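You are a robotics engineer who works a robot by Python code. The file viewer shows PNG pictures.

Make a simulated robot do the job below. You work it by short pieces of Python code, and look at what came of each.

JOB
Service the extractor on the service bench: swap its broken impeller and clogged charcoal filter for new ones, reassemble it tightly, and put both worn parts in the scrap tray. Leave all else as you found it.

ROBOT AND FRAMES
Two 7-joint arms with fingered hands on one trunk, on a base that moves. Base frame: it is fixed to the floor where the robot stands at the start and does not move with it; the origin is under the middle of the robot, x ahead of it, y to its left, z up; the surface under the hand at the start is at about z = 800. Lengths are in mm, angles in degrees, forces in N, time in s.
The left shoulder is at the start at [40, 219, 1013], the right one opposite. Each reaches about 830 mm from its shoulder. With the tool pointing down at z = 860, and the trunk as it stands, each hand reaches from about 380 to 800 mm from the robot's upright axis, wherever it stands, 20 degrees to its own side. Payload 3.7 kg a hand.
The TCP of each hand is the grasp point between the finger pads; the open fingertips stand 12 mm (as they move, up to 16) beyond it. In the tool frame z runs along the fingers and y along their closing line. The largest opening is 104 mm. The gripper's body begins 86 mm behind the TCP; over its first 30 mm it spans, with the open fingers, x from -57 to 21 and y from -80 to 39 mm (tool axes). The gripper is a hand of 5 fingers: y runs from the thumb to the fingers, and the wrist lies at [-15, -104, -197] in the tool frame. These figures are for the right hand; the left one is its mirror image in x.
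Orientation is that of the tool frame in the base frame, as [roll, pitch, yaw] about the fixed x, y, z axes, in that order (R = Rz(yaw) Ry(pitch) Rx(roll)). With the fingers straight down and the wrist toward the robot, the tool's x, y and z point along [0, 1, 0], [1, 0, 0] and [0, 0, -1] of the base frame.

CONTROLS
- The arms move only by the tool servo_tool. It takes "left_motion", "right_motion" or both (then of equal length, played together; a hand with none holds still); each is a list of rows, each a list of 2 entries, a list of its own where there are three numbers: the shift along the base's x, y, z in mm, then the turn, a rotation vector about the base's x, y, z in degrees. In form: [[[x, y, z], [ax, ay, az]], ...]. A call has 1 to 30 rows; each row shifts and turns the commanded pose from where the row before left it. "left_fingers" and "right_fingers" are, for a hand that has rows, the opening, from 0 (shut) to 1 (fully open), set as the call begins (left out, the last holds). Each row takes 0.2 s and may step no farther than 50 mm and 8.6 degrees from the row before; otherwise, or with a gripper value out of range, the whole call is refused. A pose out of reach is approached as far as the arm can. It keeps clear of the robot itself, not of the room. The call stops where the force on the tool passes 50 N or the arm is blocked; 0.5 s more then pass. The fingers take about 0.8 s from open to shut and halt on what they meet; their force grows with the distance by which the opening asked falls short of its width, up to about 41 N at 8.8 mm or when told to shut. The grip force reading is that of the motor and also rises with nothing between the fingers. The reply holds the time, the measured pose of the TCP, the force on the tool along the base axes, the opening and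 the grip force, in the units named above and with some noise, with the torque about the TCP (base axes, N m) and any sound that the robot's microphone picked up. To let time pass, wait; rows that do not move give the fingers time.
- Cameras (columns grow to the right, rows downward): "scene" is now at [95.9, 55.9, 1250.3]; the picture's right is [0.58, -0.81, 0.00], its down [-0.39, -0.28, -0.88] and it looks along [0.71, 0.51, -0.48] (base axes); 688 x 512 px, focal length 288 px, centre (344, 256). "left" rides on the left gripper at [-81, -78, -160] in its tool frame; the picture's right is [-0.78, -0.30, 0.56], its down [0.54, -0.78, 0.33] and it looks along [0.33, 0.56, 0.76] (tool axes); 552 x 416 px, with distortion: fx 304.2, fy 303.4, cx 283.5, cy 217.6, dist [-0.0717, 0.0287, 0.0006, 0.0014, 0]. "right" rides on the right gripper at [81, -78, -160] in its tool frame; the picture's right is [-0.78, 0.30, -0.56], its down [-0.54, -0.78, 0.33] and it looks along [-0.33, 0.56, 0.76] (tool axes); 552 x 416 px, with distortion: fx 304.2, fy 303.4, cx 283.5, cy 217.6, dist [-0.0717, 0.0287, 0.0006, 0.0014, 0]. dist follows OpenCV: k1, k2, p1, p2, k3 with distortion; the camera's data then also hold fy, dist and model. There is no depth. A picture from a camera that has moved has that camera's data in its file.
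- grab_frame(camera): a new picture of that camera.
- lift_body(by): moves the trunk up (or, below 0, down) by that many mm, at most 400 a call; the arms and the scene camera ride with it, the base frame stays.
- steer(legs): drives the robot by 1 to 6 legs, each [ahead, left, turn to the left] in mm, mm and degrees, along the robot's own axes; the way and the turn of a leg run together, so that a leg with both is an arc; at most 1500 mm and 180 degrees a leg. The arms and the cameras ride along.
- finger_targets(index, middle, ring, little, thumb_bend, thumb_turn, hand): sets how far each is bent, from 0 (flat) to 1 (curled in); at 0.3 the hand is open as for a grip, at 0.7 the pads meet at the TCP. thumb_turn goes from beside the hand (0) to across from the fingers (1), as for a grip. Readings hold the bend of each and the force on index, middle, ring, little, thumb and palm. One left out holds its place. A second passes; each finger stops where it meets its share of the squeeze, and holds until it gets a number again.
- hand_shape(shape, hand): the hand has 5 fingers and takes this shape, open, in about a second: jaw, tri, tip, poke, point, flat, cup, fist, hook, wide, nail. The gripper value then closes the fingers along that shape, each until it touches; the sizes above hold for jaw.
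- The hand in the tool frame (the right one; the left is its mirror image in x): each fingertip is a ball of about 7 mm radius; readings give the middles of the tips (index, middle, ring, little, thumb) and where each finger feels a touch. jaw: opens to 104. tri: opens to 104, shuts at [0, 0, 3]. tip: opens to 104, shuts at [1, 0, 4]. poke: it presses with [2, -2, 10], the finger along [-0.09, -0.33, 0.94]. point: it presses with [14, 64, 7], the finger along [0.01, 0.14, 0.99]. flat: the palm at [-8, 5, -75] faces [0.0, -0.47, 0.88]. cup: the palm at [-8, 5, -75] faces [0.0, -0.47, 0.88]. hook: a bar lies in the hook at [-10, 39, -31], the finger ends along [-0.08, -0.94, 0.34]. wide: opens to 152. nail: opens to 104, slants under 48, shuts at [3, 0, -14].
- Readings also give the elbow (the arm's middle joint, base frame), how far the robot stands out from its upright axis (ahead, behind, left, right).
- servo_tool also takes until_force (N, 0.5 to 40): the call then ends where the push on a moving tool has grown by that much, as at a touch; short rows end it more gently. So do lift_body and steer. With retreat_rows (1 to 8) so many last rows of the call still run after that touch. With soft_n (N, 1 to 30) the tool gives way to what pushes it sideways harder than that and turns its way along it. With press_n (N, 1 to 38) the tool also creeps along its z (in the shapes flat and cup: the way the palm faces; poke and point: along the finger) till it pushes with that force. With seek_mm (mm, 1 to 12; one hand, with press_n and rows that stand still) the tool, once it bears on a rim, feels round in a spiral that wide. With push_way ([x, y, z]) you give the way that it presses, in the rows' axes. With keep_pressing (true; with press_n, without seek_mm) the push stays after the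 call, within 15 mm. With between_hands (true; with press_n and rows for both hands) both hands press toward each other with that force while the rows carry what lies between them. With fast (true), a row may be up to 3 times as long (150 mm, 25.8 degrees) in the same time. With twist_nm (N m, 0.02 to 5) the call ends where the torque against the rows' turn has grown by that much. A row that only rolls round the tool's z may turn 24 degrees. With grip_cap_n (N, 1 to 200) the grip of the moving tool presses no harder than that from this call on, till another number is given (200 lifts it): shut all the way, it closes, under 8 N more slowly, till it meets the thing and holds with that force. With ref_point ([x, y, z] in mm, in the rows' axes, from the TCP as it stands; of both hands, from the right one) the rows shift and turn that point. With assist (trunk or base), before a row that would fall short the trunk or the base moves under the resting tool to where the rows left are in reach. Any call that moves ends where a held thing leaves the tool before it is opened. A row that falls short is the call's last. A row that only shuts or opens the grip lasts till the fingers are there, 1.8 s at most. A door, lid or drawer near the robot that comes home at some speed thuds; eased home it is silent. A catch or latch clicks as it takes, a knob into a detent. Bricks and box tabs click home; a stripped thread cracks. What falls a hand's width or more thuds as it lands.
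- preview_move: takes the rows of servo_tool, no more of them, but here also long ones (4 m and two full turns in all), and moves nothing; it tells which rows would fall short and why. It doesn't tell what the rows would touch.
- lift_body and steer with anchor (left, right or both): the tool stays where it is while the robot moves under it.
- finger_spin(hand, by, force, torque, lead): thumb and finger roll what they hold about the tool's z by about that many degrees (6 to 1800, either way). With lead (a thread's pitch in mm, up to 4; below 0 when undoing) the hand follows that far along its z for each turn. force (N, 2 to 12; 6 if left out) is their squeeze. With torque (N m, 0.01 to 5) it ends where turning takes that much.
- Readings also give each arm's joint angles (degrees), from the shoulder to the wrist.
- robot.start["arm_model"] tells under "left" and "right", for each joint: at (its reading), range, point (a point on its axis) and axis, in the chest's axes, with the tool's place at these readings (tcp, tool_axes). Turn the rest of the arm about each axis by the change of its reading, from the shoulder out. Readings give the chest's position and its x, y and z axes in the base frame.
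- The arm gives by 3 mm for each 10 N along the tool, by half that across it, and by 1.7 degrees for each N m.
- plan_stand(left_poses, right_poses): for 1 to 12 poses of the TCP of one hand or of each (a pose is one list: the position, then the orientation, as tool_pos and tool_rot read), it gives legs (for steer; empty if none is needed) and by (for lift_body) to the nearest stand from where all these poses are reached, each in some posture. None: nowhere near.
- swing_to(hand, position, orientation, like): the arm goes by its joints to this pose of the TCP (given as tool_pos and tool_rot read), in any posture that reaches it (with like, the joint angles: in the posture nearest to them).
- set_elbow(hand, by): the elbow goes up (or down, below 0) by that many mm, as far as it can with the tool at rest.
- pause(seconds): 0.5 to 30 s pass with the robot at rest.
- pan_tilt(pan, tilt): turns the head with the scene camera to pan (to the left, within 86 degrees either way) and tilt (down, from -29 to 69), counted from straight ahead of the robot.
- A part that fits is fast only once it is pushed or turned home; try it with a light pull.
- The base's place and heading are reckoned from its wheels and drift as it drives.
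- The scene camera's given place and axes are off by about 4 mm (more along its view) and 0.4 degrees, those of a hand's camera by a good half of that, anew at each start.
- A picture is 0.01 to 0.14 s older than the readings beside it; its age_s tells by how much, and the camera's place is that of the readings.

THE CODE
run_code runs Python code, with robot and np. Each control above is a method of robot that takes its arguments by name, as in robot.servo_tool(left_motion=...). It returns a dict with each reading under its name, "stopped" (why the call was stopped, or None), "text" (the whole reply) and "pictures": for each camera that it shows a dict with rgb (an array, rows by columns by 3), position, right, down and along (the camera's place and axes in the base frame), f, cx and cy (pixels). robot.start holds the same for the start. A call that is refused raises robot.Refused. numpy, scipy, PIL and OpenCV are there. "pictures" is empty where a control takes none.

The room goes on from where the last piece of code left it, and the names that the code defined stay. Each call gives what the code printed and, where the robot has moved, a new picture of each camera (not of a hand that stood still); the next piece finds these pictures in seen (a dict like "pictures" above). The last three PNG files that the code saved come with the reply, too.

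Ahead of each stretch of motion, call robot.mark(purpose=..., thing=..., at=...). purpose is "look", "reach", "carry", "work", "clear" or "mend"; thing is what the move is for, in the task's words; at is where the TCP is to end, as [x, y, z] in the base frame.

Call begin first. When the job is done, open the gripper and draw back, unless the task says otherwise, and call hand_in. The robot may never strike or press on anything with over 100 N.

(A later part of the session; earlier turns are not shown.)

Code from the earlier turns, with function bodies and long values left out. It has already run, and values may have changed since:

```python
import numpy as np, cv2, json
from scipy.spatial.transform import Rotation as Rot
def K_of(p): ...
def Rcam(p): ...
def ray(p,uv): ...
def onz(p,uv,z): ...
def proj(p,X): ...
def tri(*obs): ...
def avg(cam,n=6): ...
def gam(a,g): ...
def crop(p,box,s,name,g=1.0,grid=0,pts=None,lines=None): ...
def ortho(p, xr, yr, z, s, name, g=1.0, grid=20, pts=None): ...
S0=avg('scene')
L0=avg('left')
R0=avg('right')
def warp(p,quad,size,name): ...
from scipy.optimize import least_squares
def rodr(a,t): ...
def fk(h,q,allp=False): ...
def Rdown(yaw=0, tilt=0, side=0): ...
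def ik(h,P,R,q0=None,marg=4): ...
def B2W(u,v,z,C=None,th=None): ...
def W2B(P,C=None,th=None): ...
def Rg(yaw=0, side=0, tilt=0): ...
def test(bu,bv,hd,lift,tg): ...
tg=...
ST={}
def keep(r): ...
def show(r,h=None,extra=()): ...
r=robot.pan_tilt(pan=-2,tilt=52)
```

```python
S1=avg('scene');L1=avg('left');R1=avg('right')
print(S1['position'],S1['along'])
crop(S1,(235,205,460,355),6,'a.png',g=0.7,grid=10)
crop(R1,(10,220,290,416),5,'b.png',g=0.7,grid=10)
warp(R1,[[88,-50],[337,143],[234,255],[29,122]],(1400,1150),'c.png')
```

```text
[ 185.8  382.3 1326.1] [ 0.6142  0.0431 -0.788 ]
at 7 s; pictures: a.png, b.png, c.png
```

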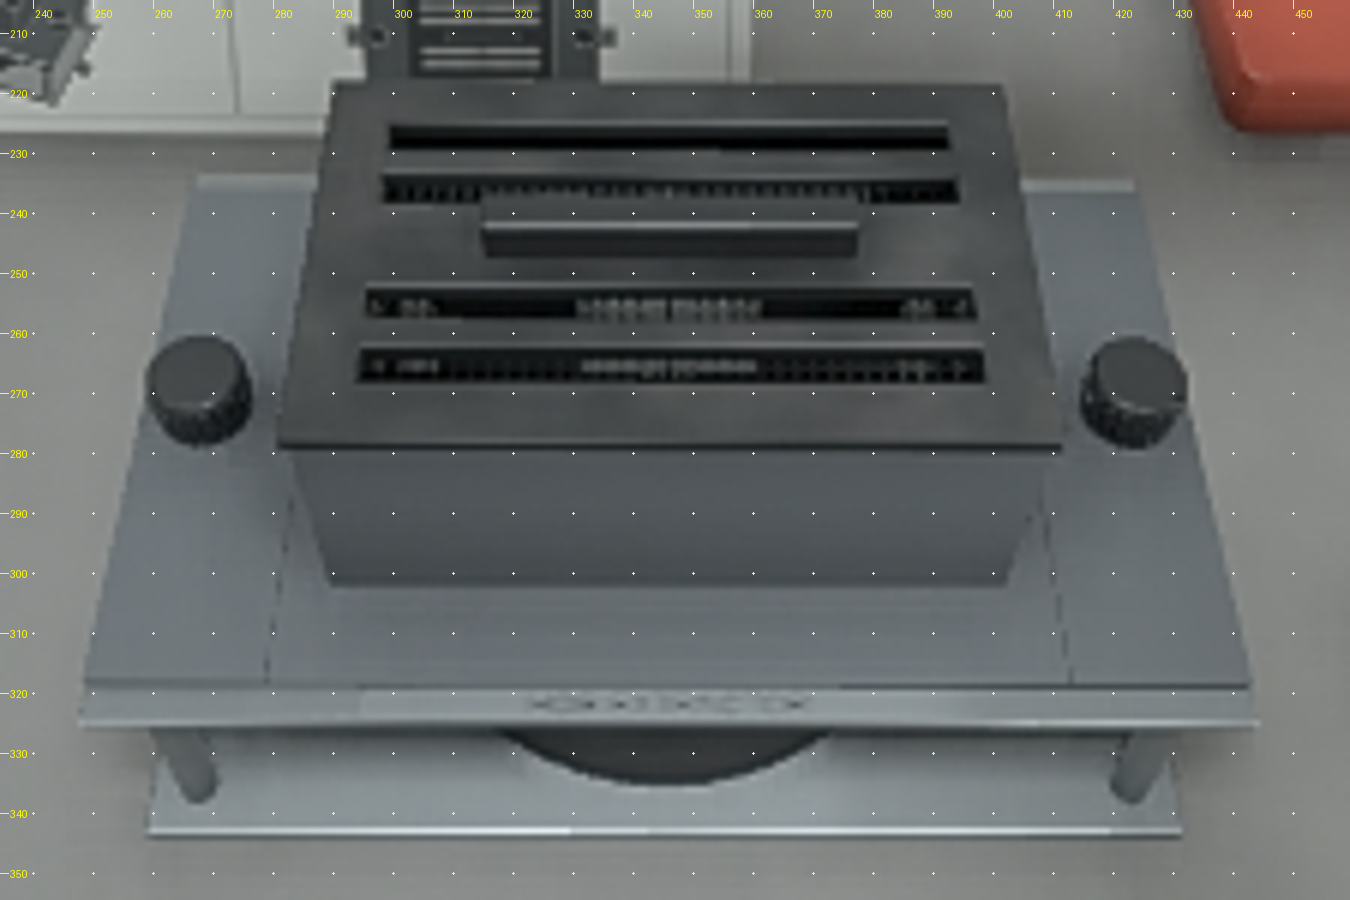

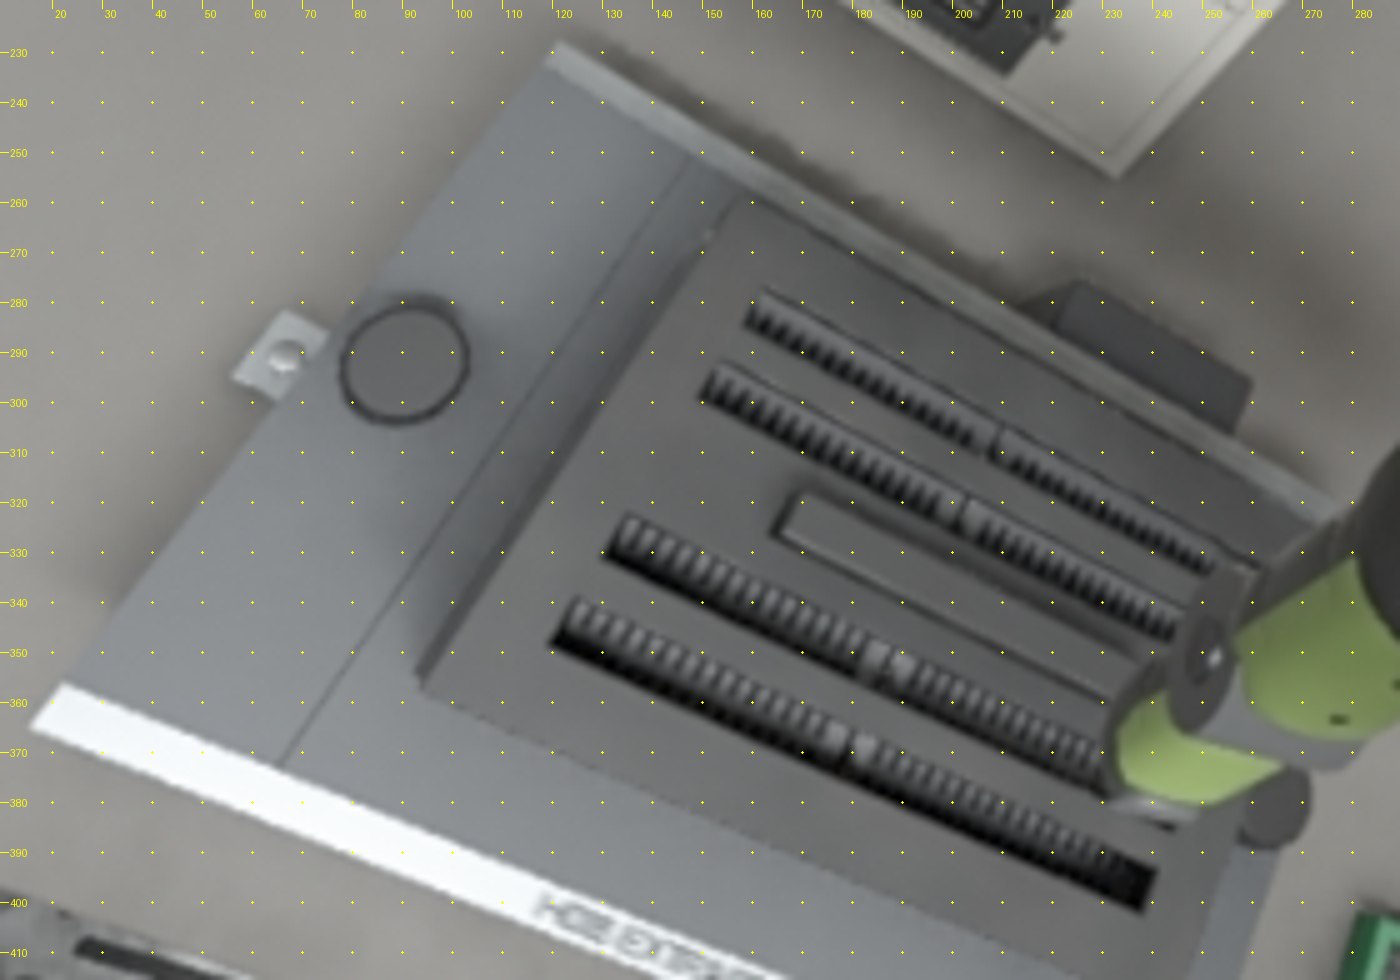

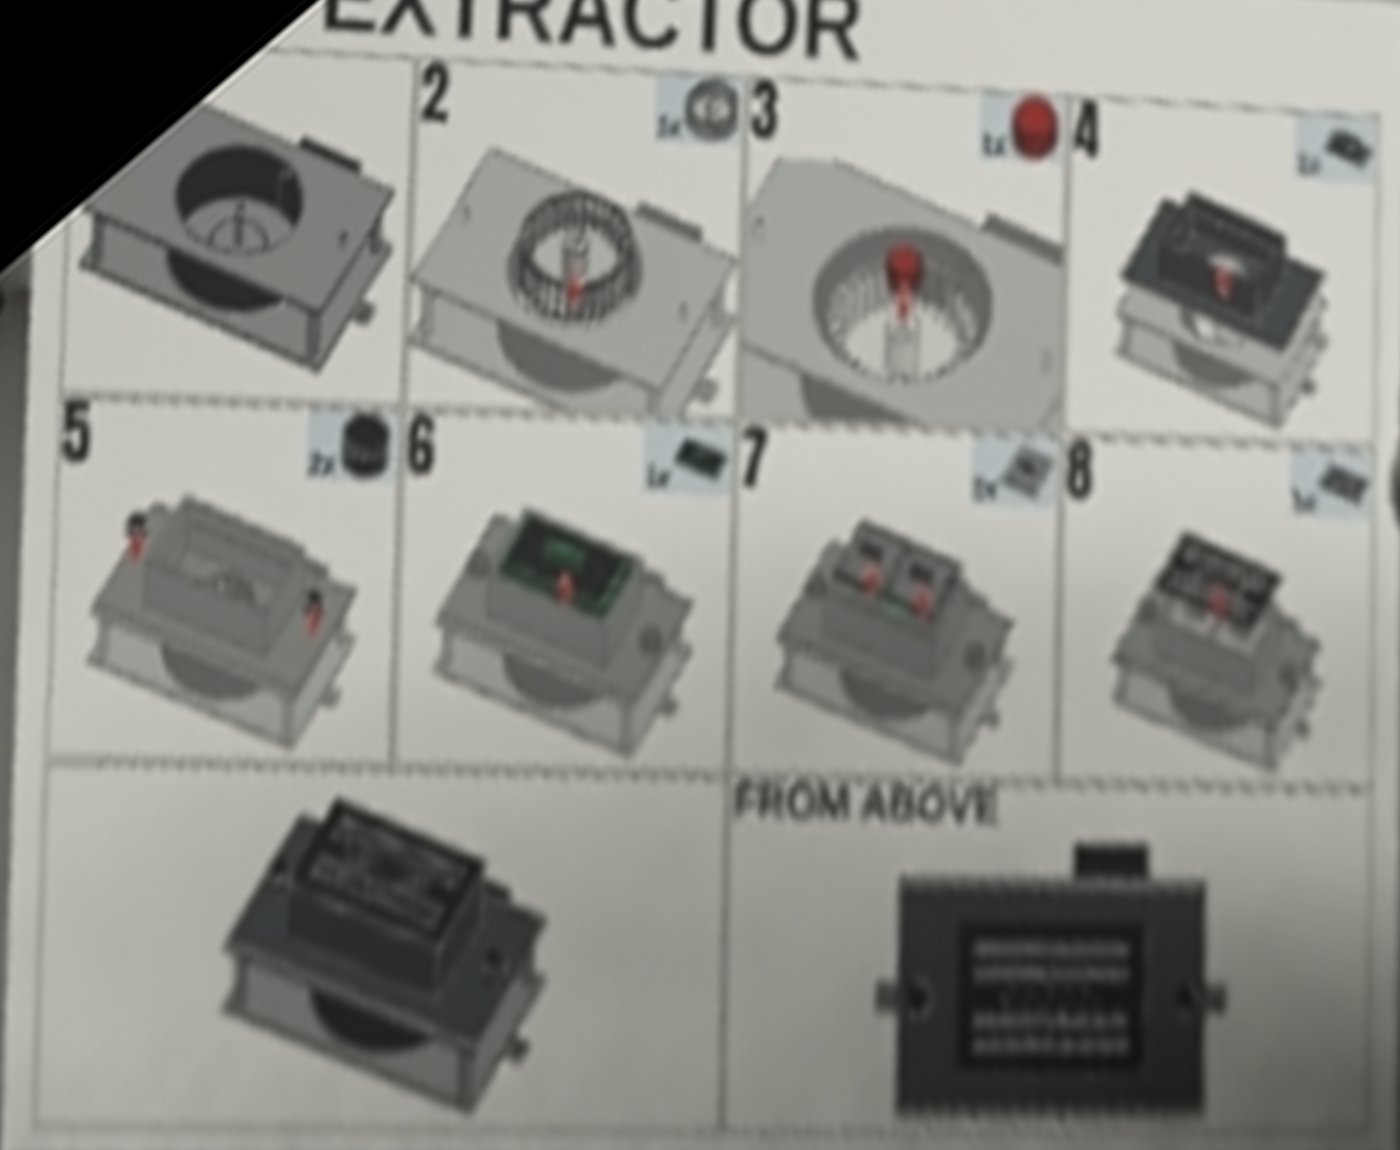

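```python
T={}
T['knobL']=tri((S1,(267.2,266.5)),(R1,(90.3,292.7)))
T['knobR']=tri((S1,(424.3,266.7)),(R1,(263.5,381)))
T['grille FL']=tri((S1,(280.3,278)),(R1,(94,358)))
T['grille BL']=tri((S1,(290.3,218)),(R1,(157.5,259)))
T['plate BL']=tri((S1,(267.3,233.3)),(R1,(121.3,227.7)))
T['plate FL']=tri((S1,(247.5,324.8)),(R1,(15.3,365)))
T['cover FL']=tri((S1,(248.3,317.5)),(R1,(22,356)))
T['handle FL']=tri((S1,(314.6,242)),(R1,(166.3,326.5)))
for k,v in T.items(): print(k,v, W2B(v[0]).round(1))
for n,us,z in [('grille',[(280.3,278),(411.6,278.2),(401.7,218.5),(290.3,218)],963),('knobs',[(267.2,266.5),(424.3,266.7)],904),('cover',[(248.3,317.5),(443,318.2),(424,236.5),(266.7,235.8)],886),('handle',[(314.6,242),(377.6,242)],975),('boxbot',[(289.3,302),(402,302)],886)]:
    X=onz(S1,us,z); print(n,[W2B(x).round(1).tolist() for x in X],W2B(X.mean(0)).round(1))
# old-stand views against the new one
print(tri((S1,(280.3,278)),(S0,(260.7,256.5)),(L0,(296.5,309.5))))
print(tri((S1,(424.3,266.7)),(S0,(378.3,301.2)),(L0,(473,148)),(R0,(28.5,131))))
crop(S1,(415,150,665,360),5,'a.png',g=0.8,grid=10)
```

```text
knobL (array([480.4, 540.1, 905.3]), [[0.8, -0.3], [-1.4, -0.1]]) [-6.000e-01  1.400e+02  9.053e+02]
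knobR (array([500.9, 259.5, 903.4]), [[-0.4, 0.3], [0.6, -0.0]]) [  -1.2 -141.3  903.4]
grille FL (array([421.5, 493.2, 962.1]), [[1.5, -0.6], [-2.6, 0.1]]) [-62.9  97.7 962.1]
grille BL (array([545. , 501.8, 966.2]), [[0.6, -0.3], [-1.0, -0.1]]) [ 60.9  97.  966.2]
plate BL (array([577.6, 567.2, 885.7]), [[0.8, -0.3], [-1.3, -0.2]]) [ 98.4 159.8 885.7]
plate FL (array([379.8, 553.6, 878.1]), [[1.7, -0.7], [-3.4, 0.3]]) [-99.9 161.  878.1]
cover FL (array([390.2, 554. , 883.6]), [[1.5, -0.6], [-3.0, 0.2]]) [-89.5 160.7 883.6]
handle FL (array([482.5, 449. , 978.3]), [[0.7, -0.4], [-1.2, -0.0]]) [ -5.3  49.  978.3]
grille [[-64.5, 99.5, 963.0], [-65.1, -98.6, 963.0], [62.2, -99.6, 963.0], [63.5, 98.8, 963.0]] [ -1.   0. 963.]
knobs [[-0.4, 141.9, 904.0], [-1.0, -142.0, 904.0]] [-7.00e-01 -0.00e+00  9.04e+02]
cover [[-91.8, 162.2, 886.0], [-93.4, -161.0, 886.0], [88.2, -160.9, 886.0], [90.3, 161.3, 886.0]] [-1.70e+00  4.00e-01  8.86e+02]
handle [[-3.3, 50.6, 975.0], [-3.3, -50.7, 975.0]] [-3.30e+00 -1.00e-01  9.75e+02]
boxbot [[-62.8, 97.5, 886.0], [-63.0, -96.7, 886.0]] [-6.29e+01  4.00e-01  8.86e+02]
(array([419.8, 494.7, 963.6]), [[0.1, -0.3], [0.4, 0.1], [-0.2, 1.1]])
(array([500.8, 259.1, 904.8]), [[-0.0, -0.1], [1.1, -0.3], [-0.1, 1.6], [-0.8, -0.1]])
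at 7 s; pictures: a.png
```

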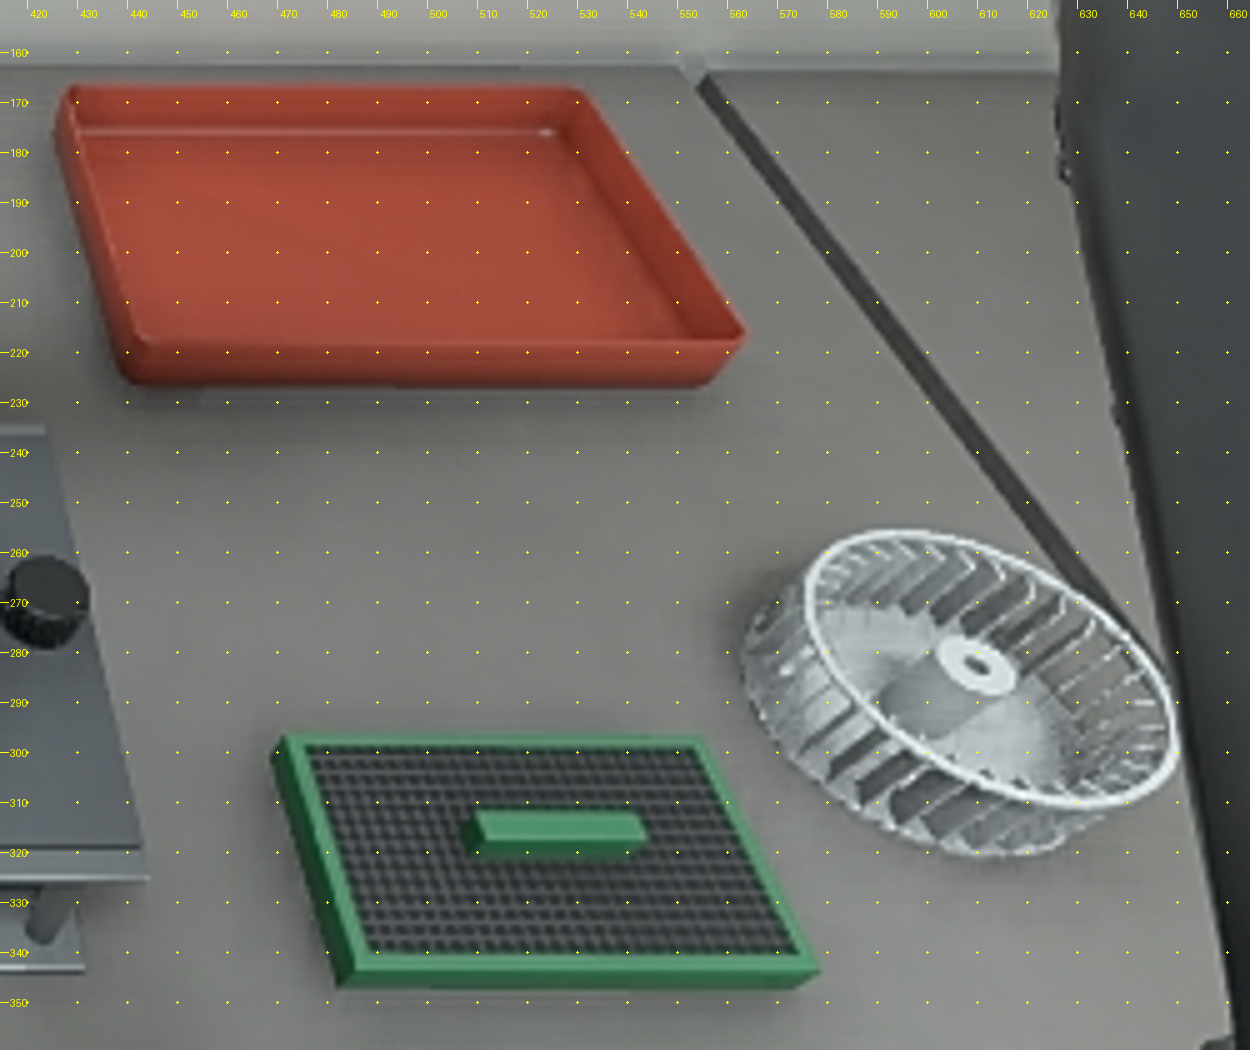

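```python
from scipy.spatial.transform import Slerp
C0=np.array([490.7,400.2]); TH=4.15
def cur(h):
    return np.array(ST[h+'_tool_pos'],float), Rot.from_euler('xyz',ST[h+'_tool_rot'],degrees=True).as_matrix()
def RB(yaw=0,side=0,tilt=0): return Rg(TH+yaw,side,tilt)
def dense(P0,R0_,wps,blend):
    Ps=[np.array(P0,float)]+[np.array(w[0],float) for w in wps]
    Rs=[R0_]
    for w in wps: Rs.append(Rs[-1] if len(w)<2 or w[1] is None else w[1])
    n=len(Ps); sl=Slerp(np.arange(n),Rot.from_matrix(np.array(Rs)))
    L=[max(np.linalg.norm(Ps[i+1]-Ps[i]),1e-6) for i in range(n-1)]
    out=[];ts=[]
    a_prev=0
    for i in range(n-1):
        b=0 if i==n-2 else min(blend,0.5*L[i],0.5*L[i+1]) 
        for t in np.linspace(a_prev/L[i],1-b/L[i],40,endpoint=(i==n-2)):
            out.append(Ps[i]+(Ps[i+1]-Ps[i])*t); ts.append(i+t)
        if i<n-2:
            A=Ps[i+1]+(Ps[i]-Ps[i+1])*b/L[i]; Bq=Ps[i+1]+(Ps[i+2]-Ps[i+1])*b/L[i+1]
            for t in np.linspace(0,1,30,endpoint=False):
                out.append((1-t)**2*A+2*t*(1-t)*Ps[i+1]+t*t*Bq); ts.append(i+1-(1-t)**2*b/L[i]+t*t*b/L[i+1])
        a_prev=b
    ts=np.clip(np.array(ts),0,n-1)
    return np.array(out),ts,sl
def plan(h,wps,v=42,w=7.5,blend=40,n=None,start=None):
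    P0,R0_=cur(h) if start is None else start
    X,ts,sl=dense(P0,R0_,wps,blend); Rr=sl(ts)
    da=np.degrees((Rr[1:]*Rr[:-1].inv()).magnitude()); dx=np.linalg.norm(np.diff(X,axis=0),axis=1)
    s=np.r_[0,np.cumsum(np.maximum(dx/v,da/w)+1e-9)]
    N=n or max(1,int(np.ceil(s[-1]+(1.2 if s[-1]>1 else 0.5))))
    wt=np.ones(N)
    if N>=3: wt[0]=0.5; wt[-1]=0.35
    q=np.r_[0,np.cumsum(wt)]/wt.sum()*s[-1]
    Xq=np.c_[[np.interp(q,s,X[:,k]) for k in range(3)]].T; Rq=sl(np.clip(np.interp(q,s,ts),0,ts[-1]))
    rv=np.degrees((Rq[1:]*Rq[:-1].inv()).as_rotvec())
    return [[np.round(d,3).tolist(),np.round(a,3).tolist()] for d,a in zip(np.diff(Xq,axis=0),rv)]
Z=[[0,0,0],[0,0,0]]
def status(r,h):
    keep(r); P,R=cur(h); e=Rot.from_matrix(R@RB().T).as_euler('xyz',degrees=True)
    print(f"t {r.get('t')} {h} uvz {np.round(W2B(P),1).tolist()} rot {np.round(e,1).tolist()} F {r[h+'_contact_force']} M {r[h+'_moment']} open {r[h+'_opening']} grip {r[h+'_finger_force']} ff {r[h+'_finger forces']} STOP: {r.get('stopped')}")
    known=set(robot.start.keys())
    for k in r:
        if k not in known: print('     ',k,':',r[k])
    for l in r['text'].split('\n'):
        if l.split(':')[0] not in r: print('     >',l)
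def mv(h,wps,f=None,v=42,w=7.5,blend=40,still=0,**kw):
    rows=plan(h,wps,v,w,blend)+[Z]*still
    a={h+'_motion':rows}
    if f is not None: a[h+'_fingers']=f
    r=robot.servo_tool(**a,**kw); status(r,h); return r
def rows_(h,rows,f=None,**kw):
    a={h+'_motion':rows}
    if f is not None: a[h+'_fingers']=f
    r=robot.servo_tool(**a,**kw); status(r,h); return r
def pv(h,wps,**kw):
    r=robot.preview_move(**{h+'_motion':plan(h,wps,**kw)}); print(r['text']); return r
def mark(p,t,at): robot.mark(purpose=p,thing=t,at=[round(float(x),1) for x in at])
np.set_printoptions(suppress=True,precision=2)
pv('right',[(B2W(0,0,1010),RB()),(B2W(0,0,978),RB())])
mark('reach','grille',B2W(0,0,978))
r=mv('right',[(B2W(0,0,1008),RB())],f=0.28)
print(r['right_fingertips'],r['right_joint angles'],r['chest position'])
```

```text
every row is in reach
right fingertips at the last pose, as now bent (base frame): [[547.0, 409.0, 975.0], [549.0, 393.0, 974.0], [551.0, 376.0, 978.0], [550.0, 361.0, 997.0], [431.0, 395.0, 976.0]]
t 8.9 right uvz [-1.5, -1.1, 1007.0] rot [-0.3, -0.0, 0.3] F [-0.4, -0.4, -0.5] M [0.03, -0.03, 0.0] open 29.0 grip 0.0 ff [0.1, 0.1, 0.1, 0.0, 0.0, 0.1] STOP: None
      right joints allow a turn about the tool's z of : [120.0, -240.0]
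[[6.1, 21.5, 4.2], [-11.2, 21.4, 4.2], [-27.6, 21.8, 0.1], [-42.9, 23.3, -12.4], [-1.5, -22.2, 2.9]] [104.9, 22.2, -87.3, 122.5, 69.7, -97.2, 100.2] [90.5, 372.5, 1124.0]
at 9 s; pictures: scene, right
```

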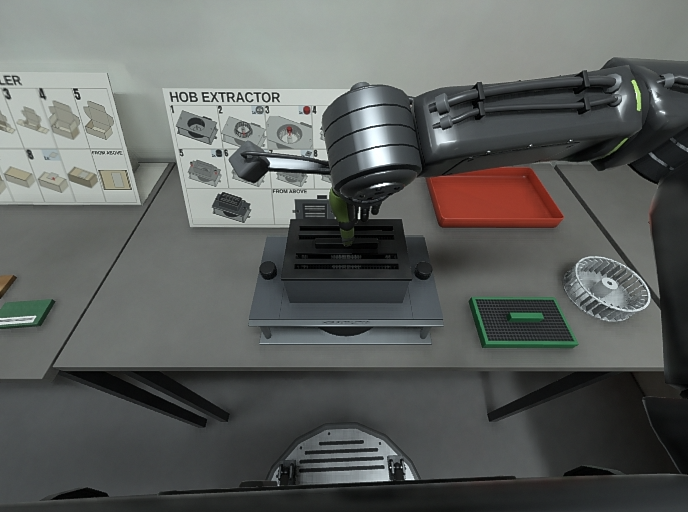

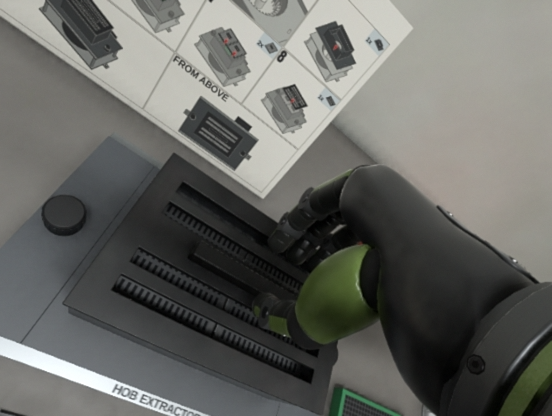

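```python
R2=avg('right')
def rect(u0,v0,du,dv,z,yaw=0):
    c,s=np.cos(np.radians(yaw)),np.sin(np.radians(yaw))
    cs=[(du/2,dv/2),(du/2,-dv/2),(-du/2,-dv/2),(-du/2,dv/2),(du/2,dv/2)]
    pts=[]
    for a,b in zip(cs[:-1],cs[1:]):
        for t in np.linspace(0,1,8): 
            x=a[0]+(b[0]-a[0])*t;y=a[1]+(b[1]-a[1])*t
            pts.append(B2W(u0+c*x-s*y,v0+s*x+c*y,z))
    return pts
def circ(u0,v0,r,z): return [B2W(u0+r*np.cos(t),v0+r*np.sin(t),z) for t in np.linspace(0,2*np.pi,48)]
crop(R2,(30,130,350,416),4.2,'a.png',g=0.55,grid=10,lines=[rect(0,0,128,198,963),rect(0,0,12,100,977),circ(0,140,15,906)])
crop(R2,(30,130,350,416),4.2,'b.png',g=0.55,grid=10)
```

```text
at 9 s; pictures: a.png, b.png
```

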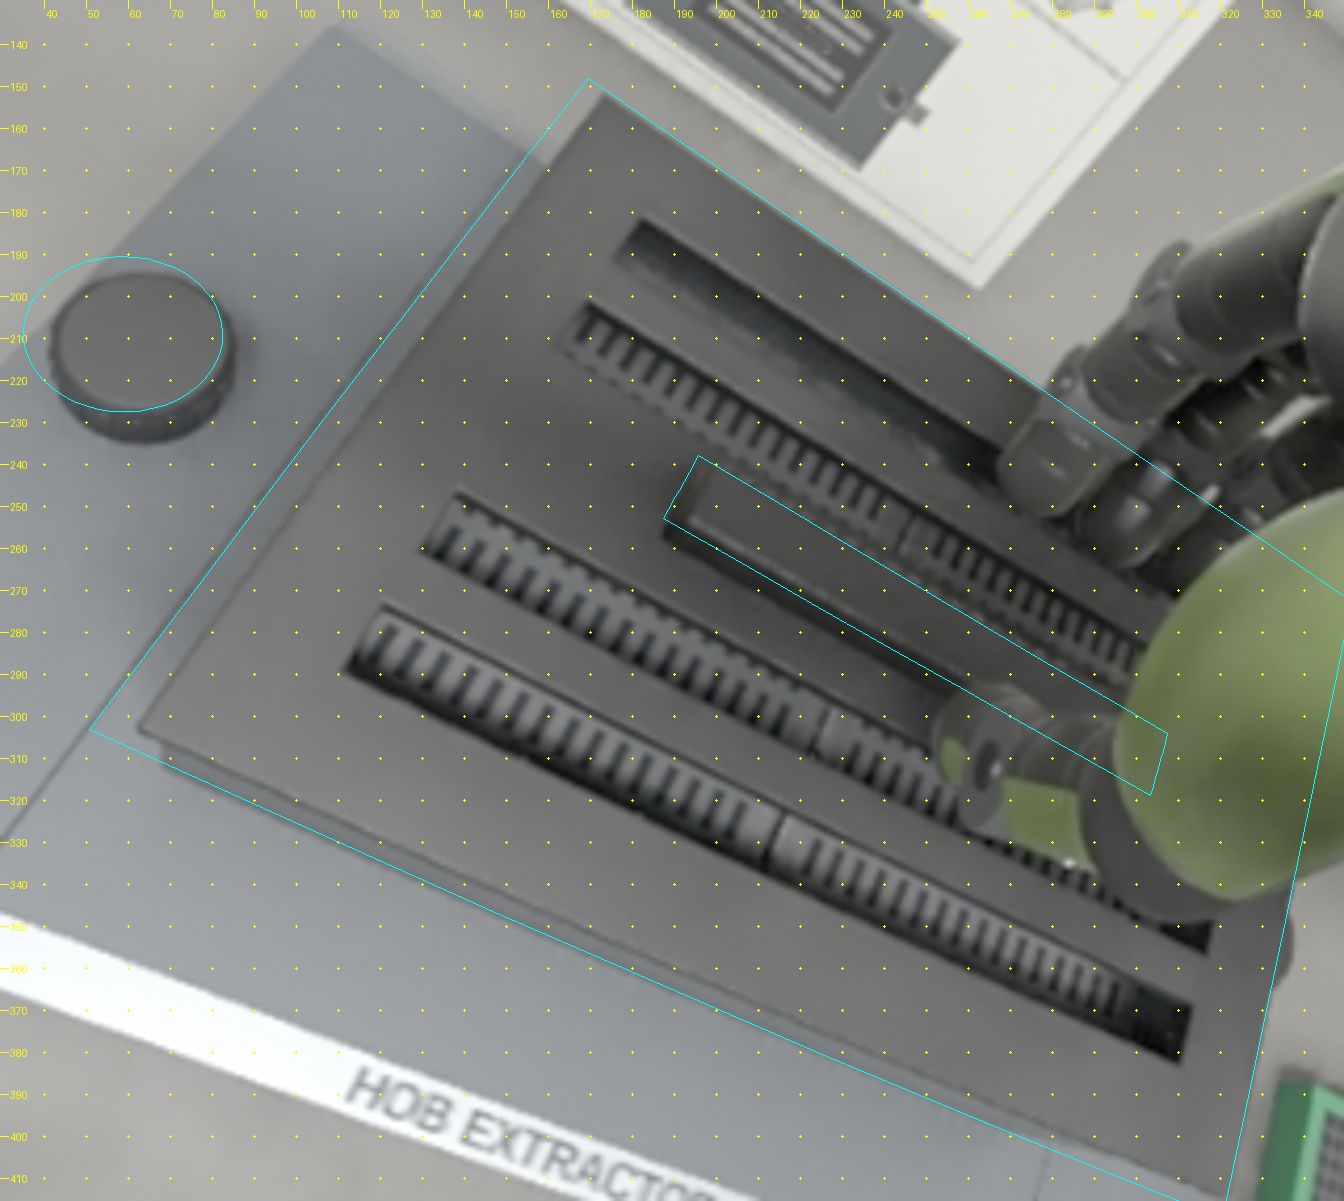

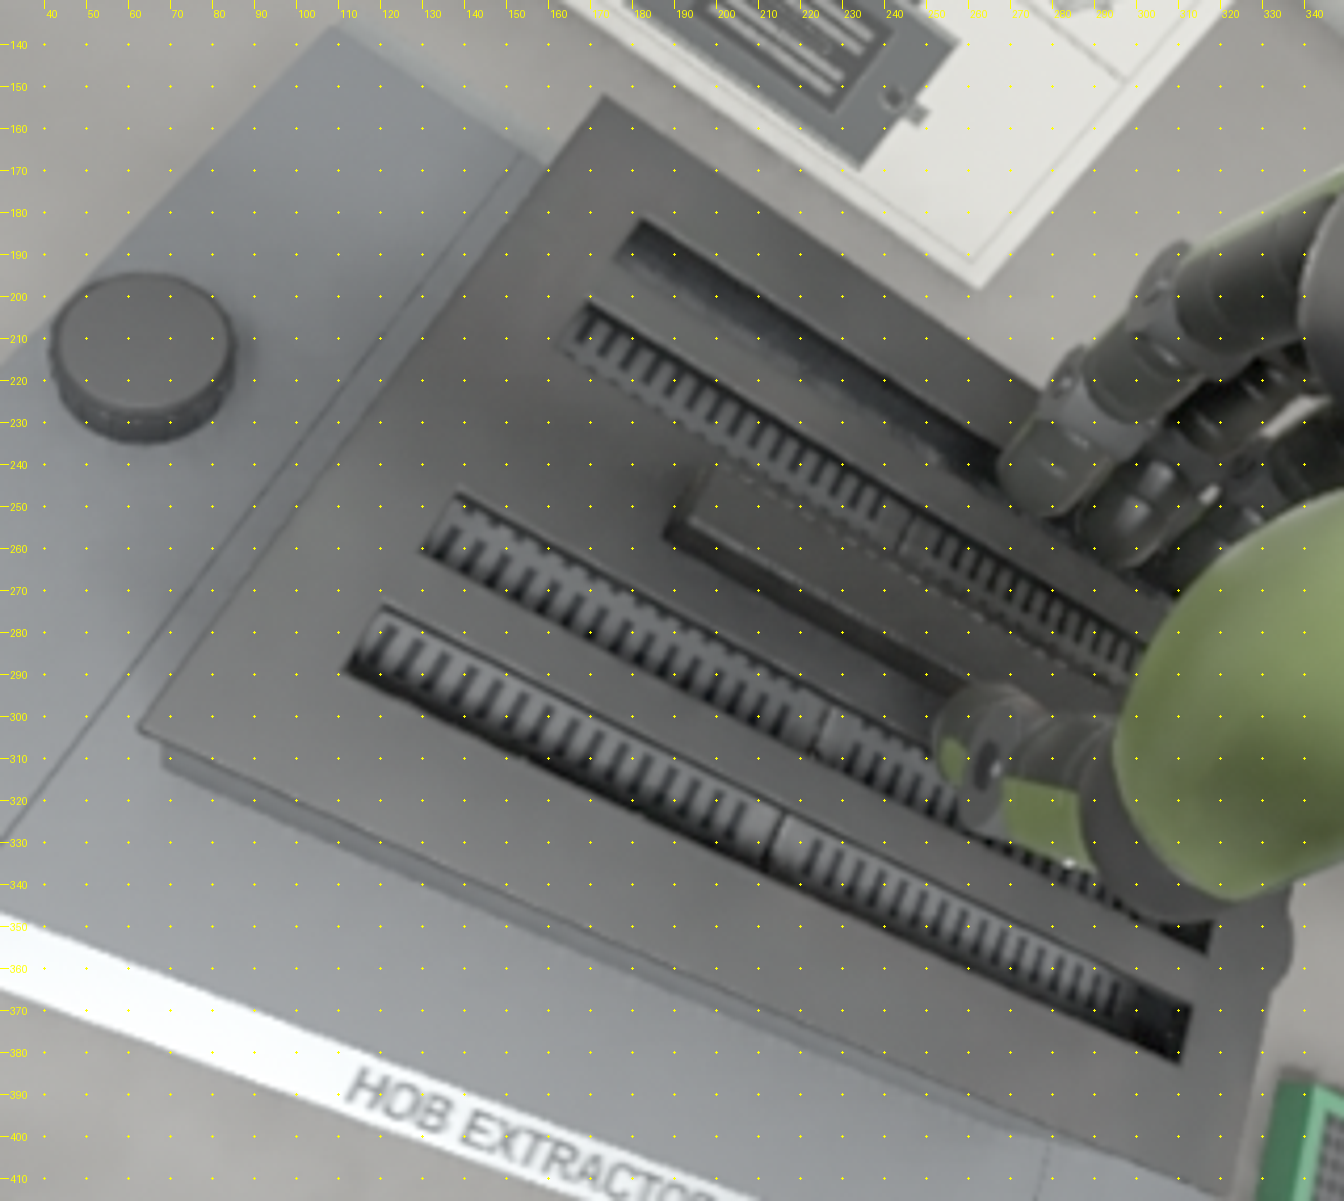

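```python
PICS={'S0':(S0,'scene',0),'L0':(L0,'left',0),'R0':(R0,'right',0),'S1':(S1,'scene',1),'L1':(L1,'left',1),'R1':(R1,'right',1),'R2':(R2,'right',1)}
crop(S1,(150,75,380,240),6,'a.png',grid=10)
crop(L1,(280,0,552,210),5,'b.png',grid=10)
crop(R1,(10,0,350,270),4,'c.png',grid=10)
```

```text
at 9 s; pictures: a.png, b.png, c.png
```

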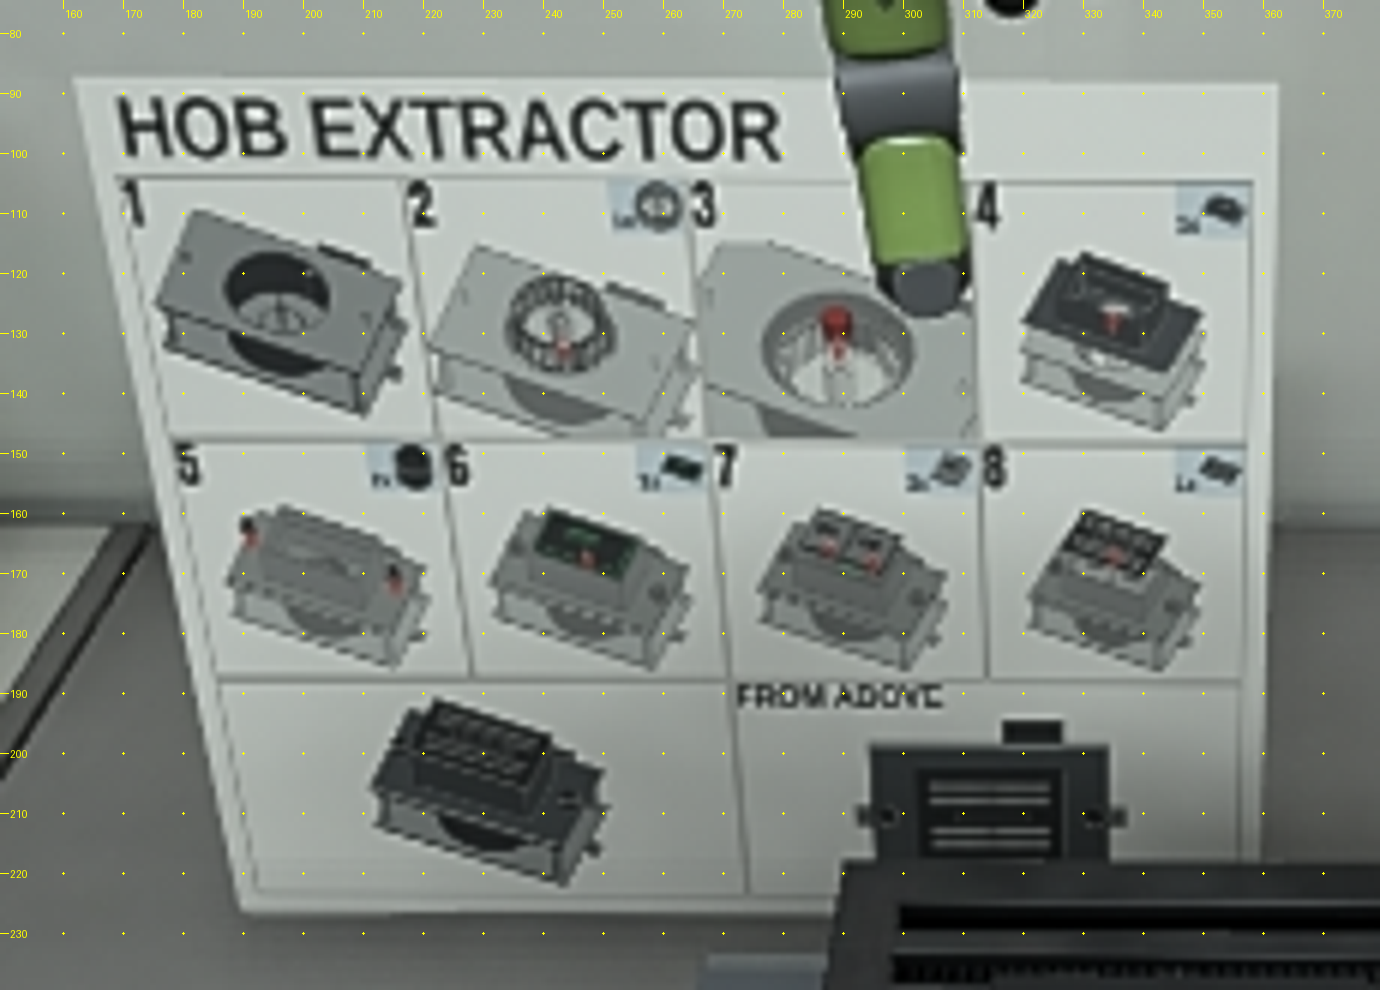

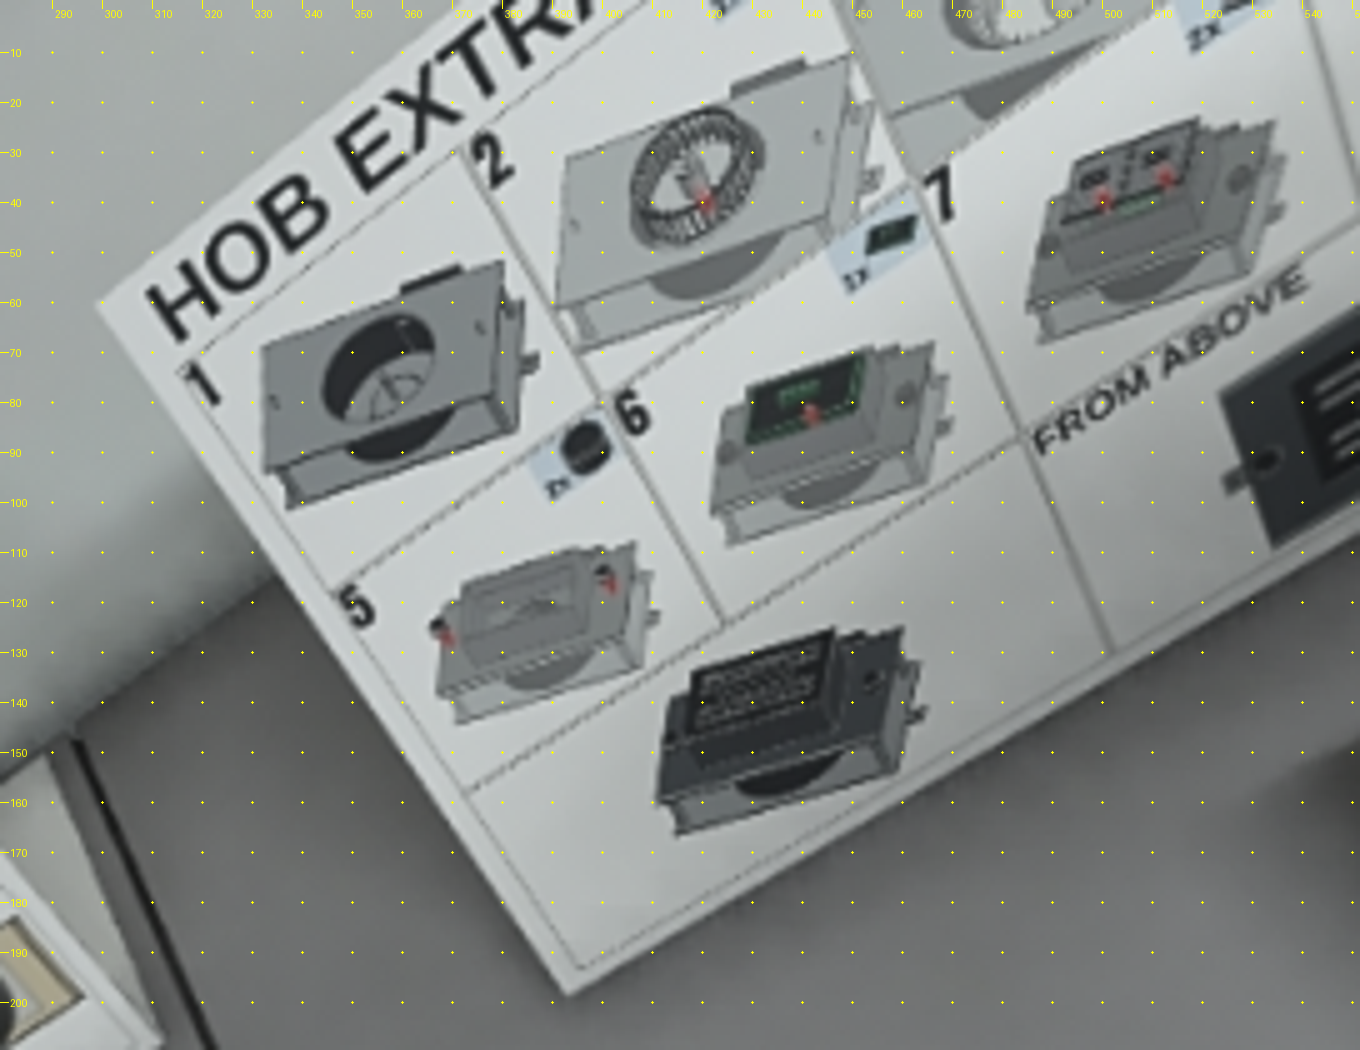

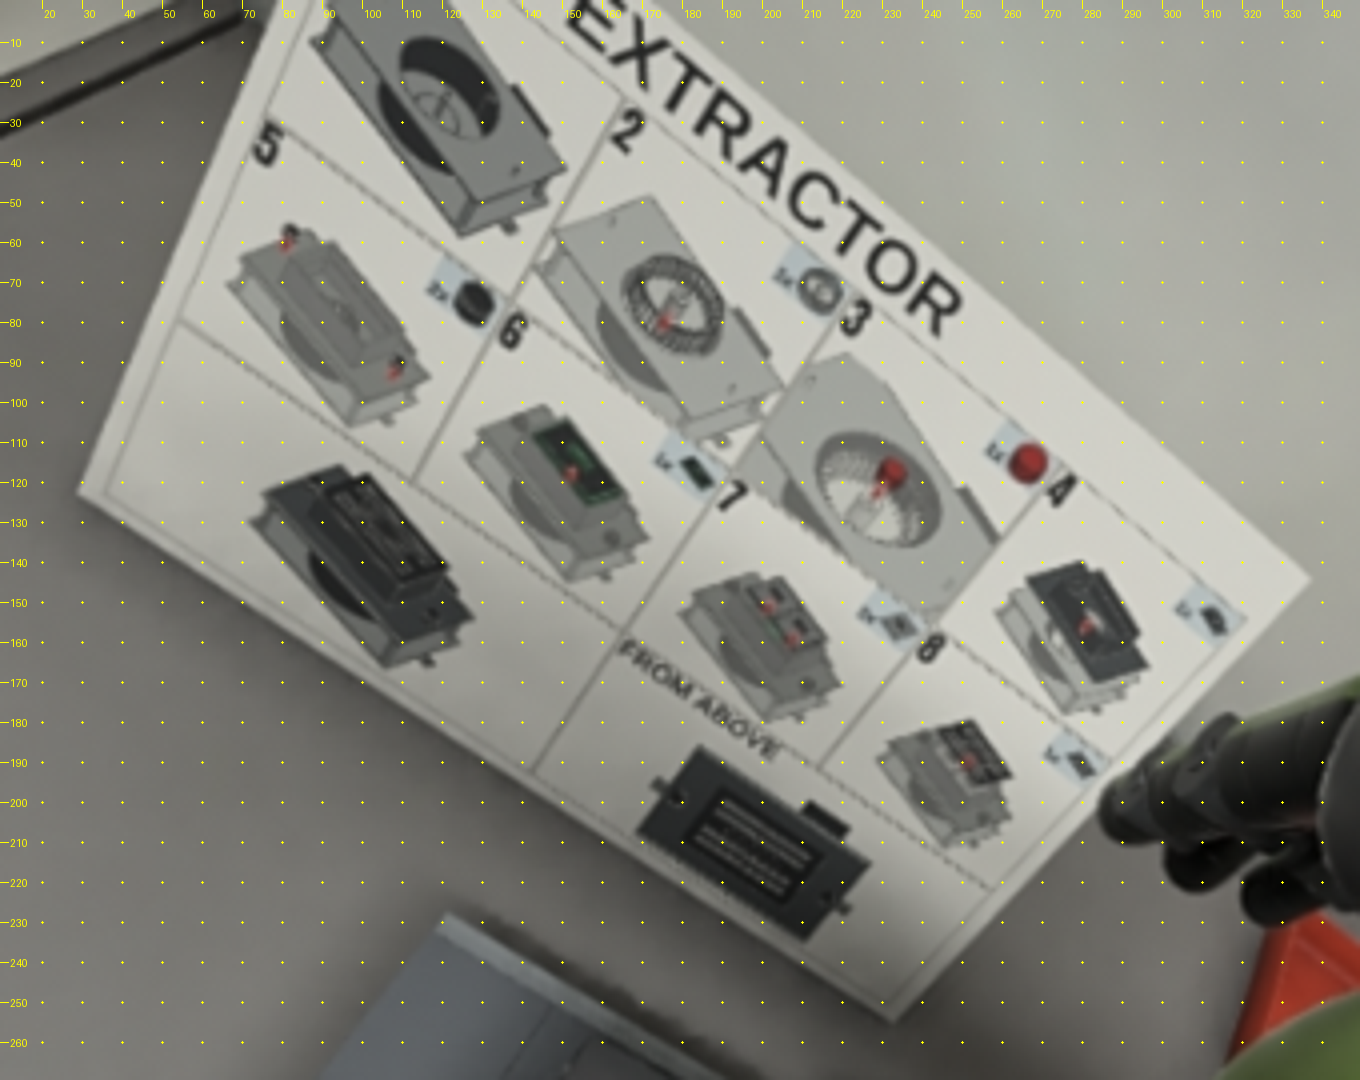

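```python
OBS={
'gFL':dict(S0=(260.7,256.5),L0=(296.5,309.5),S1=(280.3,278),R1=(94,358),R2=(62,302.5)),
'gBL':dict(S0=(298,234.5),S1=(290.3,218),R1=(157.5,259),R2=(173,151.7)),
'gFR':dict(S0=(343,285.3),L0=(474.5,191.5),S1=(411.6,278.2)),
'gBR':dict(S0=(374.3,255.3),L0=(390.5,111),R0=(19.5,26),S1=(401.7,218.5)),
'kL':dict(L0=(278,287.7),S1=(267.2,266.5),R1=(90.3,292.7),R2=(63.3,210.7)),
'kR':dict(S0=(378.3,301.2),L0=(473,148),R0=(28.5,131),S1=(424.3,266.7),R1=(263.5,381)),
'hFL':dict(S0=(296.6,246),L0=(304.5,235),S1=(314.6,242),R1=(166.3,326.5),R2=(192.5,253.3)),
'hFR':dict(S0=(337.5,258),L0=(384,174.7),S1=(377.6,242)),
'cBL':dict(S1=(266.7,235.8),R1=(118.5,232.5),R2=(108,135.5),L0=(254.7,247)),
'cBR':dict(S0=(403.8,289.7),L0=(437,103.7),R0=(95,102),S1=(424,236.5)),
'cFL':dict(S0=(235.7,285.7),S1=(248.3,317.5),R1=(22,356)),
'cFR':dict(S0=(366.3,342.3),S1=(443,318.2)),
'bFR':dict(S0=(342.5,318),L0=(476.3,220),S1=(402,302)),
'bFL':dict(S0=(266.5,287.3),L0=(330.5,313.3),S1=(289.3,302),R2=(68,312.5)),
's1':dict(S1=(293.8,268.5),L0=(303,286),R1=(119,348.7),R2=(111,289.5)),
's2':dict(S1=(398.8,268.7),L0=(442.7,189.5),R1=(238,402.5),R2=(310.5,383)),
'shTR':dict(S0=(402,175),L0=(223.8,-0.3),R1=(337.3,144.2),R2=(413,26),S1=(362.6,88.3)),
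'shBR':dict(R0=(51,44),R1=(232.7,255.3),R2=(262,198.7)),
'shBL':dict(S0=(261.3,246),S1=(189.5,226.5),R1=(28.3,122.5),L1=(393.3,198.8)),
'shTL':dict(S1=(161.5,87.3),L1=(298.3,60.5),L0=(68.3,180.5)),
'r3':dict(S1=(288.7,128),R1=(232.3,117.5),S0=(343.6,194.3),L0=(190,114.3)),
'r8':dict(S1=(335.1,167.3),R1=(251.3,190),L0=(267.3,110.2),S0=(366.5,227)),
'r2':dict(S1=(243.3,132.5),R1=(175.3,80),L1=(420.8,40.3),L0=(157.3,157.8)),
'r6':dict(S1=(247.3,167.5),R1=(152.3,117.7),L1=(441.7,82.3)),
'x1':dict(S1=(271.3,187.7),R1=(164,156),L1=(483.7,86.5)),
'x2':dict(S1=(274,223.3),R1=(142,192.7),L1=(502.5,130.7)),
'k5':dict(S1=(218.3,152.2),R1=(127.7,75),L1=(396.5,89)),
'pL':dict(S1=(294.5,198.7),R1=(184,185.3),L1=(523.3,78),R2=(199.5,96.5)),
'pBR':dict(R1=(210.5,235),R2=(234,170.5),L0=(314.5,166)),
'fBL':dict(S0=(429,360),R0=(118.7,218),S1=(470.7,296.5),R1=(281,401.5),R2=(334.5,387)),
'fBR':dict(S0=(531.5,403),R0=(225.3,269.3),S1=(555.3,297)),
'fFR':dict(S0=(529,459.5),R0=(202.5,331),S1=(579,343.7)),
'fFL':dict(S0=(410.3,401),R0=(78.5,283),S1=(485.5,343.5)),
'fhBL':dict(S0=(454.5,384),R0=(143.5,260.3),S1=(509.7,311.7)),
'fhFR':dict(S0=(493.3,408),R0=(182.3,287.5),S1=(544.3,317.5)),
'hub':dict(S0=(622,419.7),R0=(291.7,282.5),S1=(610,282.3)),
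'baseFR':dict(S0=(361.5,380),S1=(431.5,343)),
'baseFL':dict(S0=(238.5,318.7),S1=(258.7,343)),
}
CAMS=['scene','left','right']
def corr(p,m,drift=None,j=None):
    q=dict(p);R=Rcam(p); U,_,Vt=np.linalg.svd(R);R=U@Vt
    pos=np.array(p['position'],float)+R.T@m[:3]; R=Rot.from_rotvec(np.radians(m[3:6])).as_matrix()@R
    if j is not None:
        pos=pos+j[:3]; R=R@Rot.from_rotvec(np.radians(j[3:])).as_matrix()
    if drift is not None:
        Rz=Rot.from_euler('z',drift[2],degrees=True).as_matrix(); pos=Rz@pos+[drift[0],drift[1],0]; R=R@Rz.T
    q['position']=pos;q['right'],q['down'],q['along']=R; return q
def BA(verbose=True):
    global MOUNT,PT,PC
    names=list(OBS); pk=list(PICS)
    X0=np.array([tri(*[(PICS[k][0],uv) for k,uv in OBS[n].items()])[0] for n in names])
    idx={k:[i for i,n in enumerate(names) if k in OBS[n]] for k in pk}
    uv={k:np.array([OBS[names[i]][k] for i in idx[k]]).reshape(-1,2) for k in pk}
    def un(x): return x[:18].reshape(3,6),x[18:21],x[21:21+6*len(pk)].reshape(-1,6),x[21+6*len(pk):].reshape(-1,3)
    def cams(x):
        m,d,J,X=un(x); return {k:corr(PICS[k][0],m[CAMS.index(PICS[k][1])],d if PICS[k][2]==0 else None,J[i]) for i,k in enumerate(pk)}
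    def f(x):
        m,d,J,X=un(x); c=cams(x)
        res=[((proj(c[k],X[idx[k]])-uv[k])/0.4).ravel() for k in pk if len(idx[k])]
        res+=[m[0]/[3,3,5,.4,.4,.4],m[1]/[2,2,3,.3,.3,.3],m[2]/[2,2,3,.3,.3,.3],d/[4,4,.4],(J/[.3,.3,.3,.05,.05,.05]).ravel()]
        return np.concatenate(res)
    s=least_squares(f,np.r_[np.zeros(21+6*len(pk)),X0.ravel()],loss='soft_l1',f_scale=1.5,max_nfev=25)
    m,d,J,X=un(s.x); MOUNT=dict(zip(CAMS,m)); PT=dict(zip(names,X)); PC=cams(s.x)
    print(m,d)
    for k in pk:
        if len(idx[k]):
            e=proj(PC[k],X[idx[k]])-uv[k]; print(k,np.sqrt((e**2).mean()).round(2),[(names[i],v.round(1).tolist()) for i,v in zip(idx[k],e) if abs(v).max()>1])
    if verbose:
        for n in names: print(n,W2B(PT[n]).round(1))
BA()
```

```text
[[ 1.43 -0.1   5.77 -0.17  0.1   0.03]
 [ 1.85 -0.35  1.98  0.18  0.3  -0.04]
 [-0.12 -0.98 -5.58 -0.01 -0.14  0.05]] [-1.74  2.36 -0.34]
S0 0.36 [('gBL', [1.0, -0.1]), ('fBL', [-1.0, 1.6])]
L0 0.3 []
R0 0.29 []
S1 0.29 []
L1 0.21 []
R1 0.47 [('fBL', [2.5, 0.0])]
R2 0.89 [('shTR', [-0.4, 1.9]), ('fBL', [3.8, -0.5])]
gFL [-63.4  96.8 966.4]
gBL [ 60.7  97.4 967.8]
gFR [-63.2 -97.7 965. ]
gBR [ 62.3 -97.7 965.6]
kL [ -0.9 139.8 906.8]
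kR [  -1.3 -140.1  908.3]
hFL [ -5.7  48.7 979.2]
hFR [ -3.9 -49.8 977.4]
cBL [ 88.3 159.1 889.5]
cBR [  89.1 -159.2  886.9]
cFL [-90.1 159.  889.1]
cFR [ -89.2 -160.   886.5]
bFR [-61.  -95.7 889.9]
bFL [-61.5  94.7 890.6]
s1 [-46.1  79.2 966.2]
s2 [-45.4 -80.7 965.8]
shTR [ 349.2  -35.5 1064.3]
shBR [197.9 -36.1 802.7]
shBL [195.9 385.1 805.1]
shTL [ 347.3  385.6 1065.3]
r3 [309.2 124.9 997.7]
r8 [267.   23.7 927.5]
r2 [302.9 225.8 990. ]
r6 [266.5 225.6 926.2]
x1 [242.9 176.3 888.4]
x2 [199.9 175.2 812.1]
k5 [282.7 287.  955.1]
pL [232.5 121.6 863.3]
pBR [203.2  25.9 813.8]
fBL [  -7.3 -251.2  814. ]
fBR [  -9.7 -418.5  820.1]
fFR [-104.8 -418.4  818.8]
fFL [-104.3 -251.3  817.8]
fhBL [ -52.4 -304.8  837.3]
fhFR [ -63.9 -365.   836. ]
hub [  13.  -528.6  836.7]
baseFR [ -98.8 -159.3  802.3]
baseFL [-99.6 160.5 802.8]
at 9 s; pictures: none, as the robot has not moved
```

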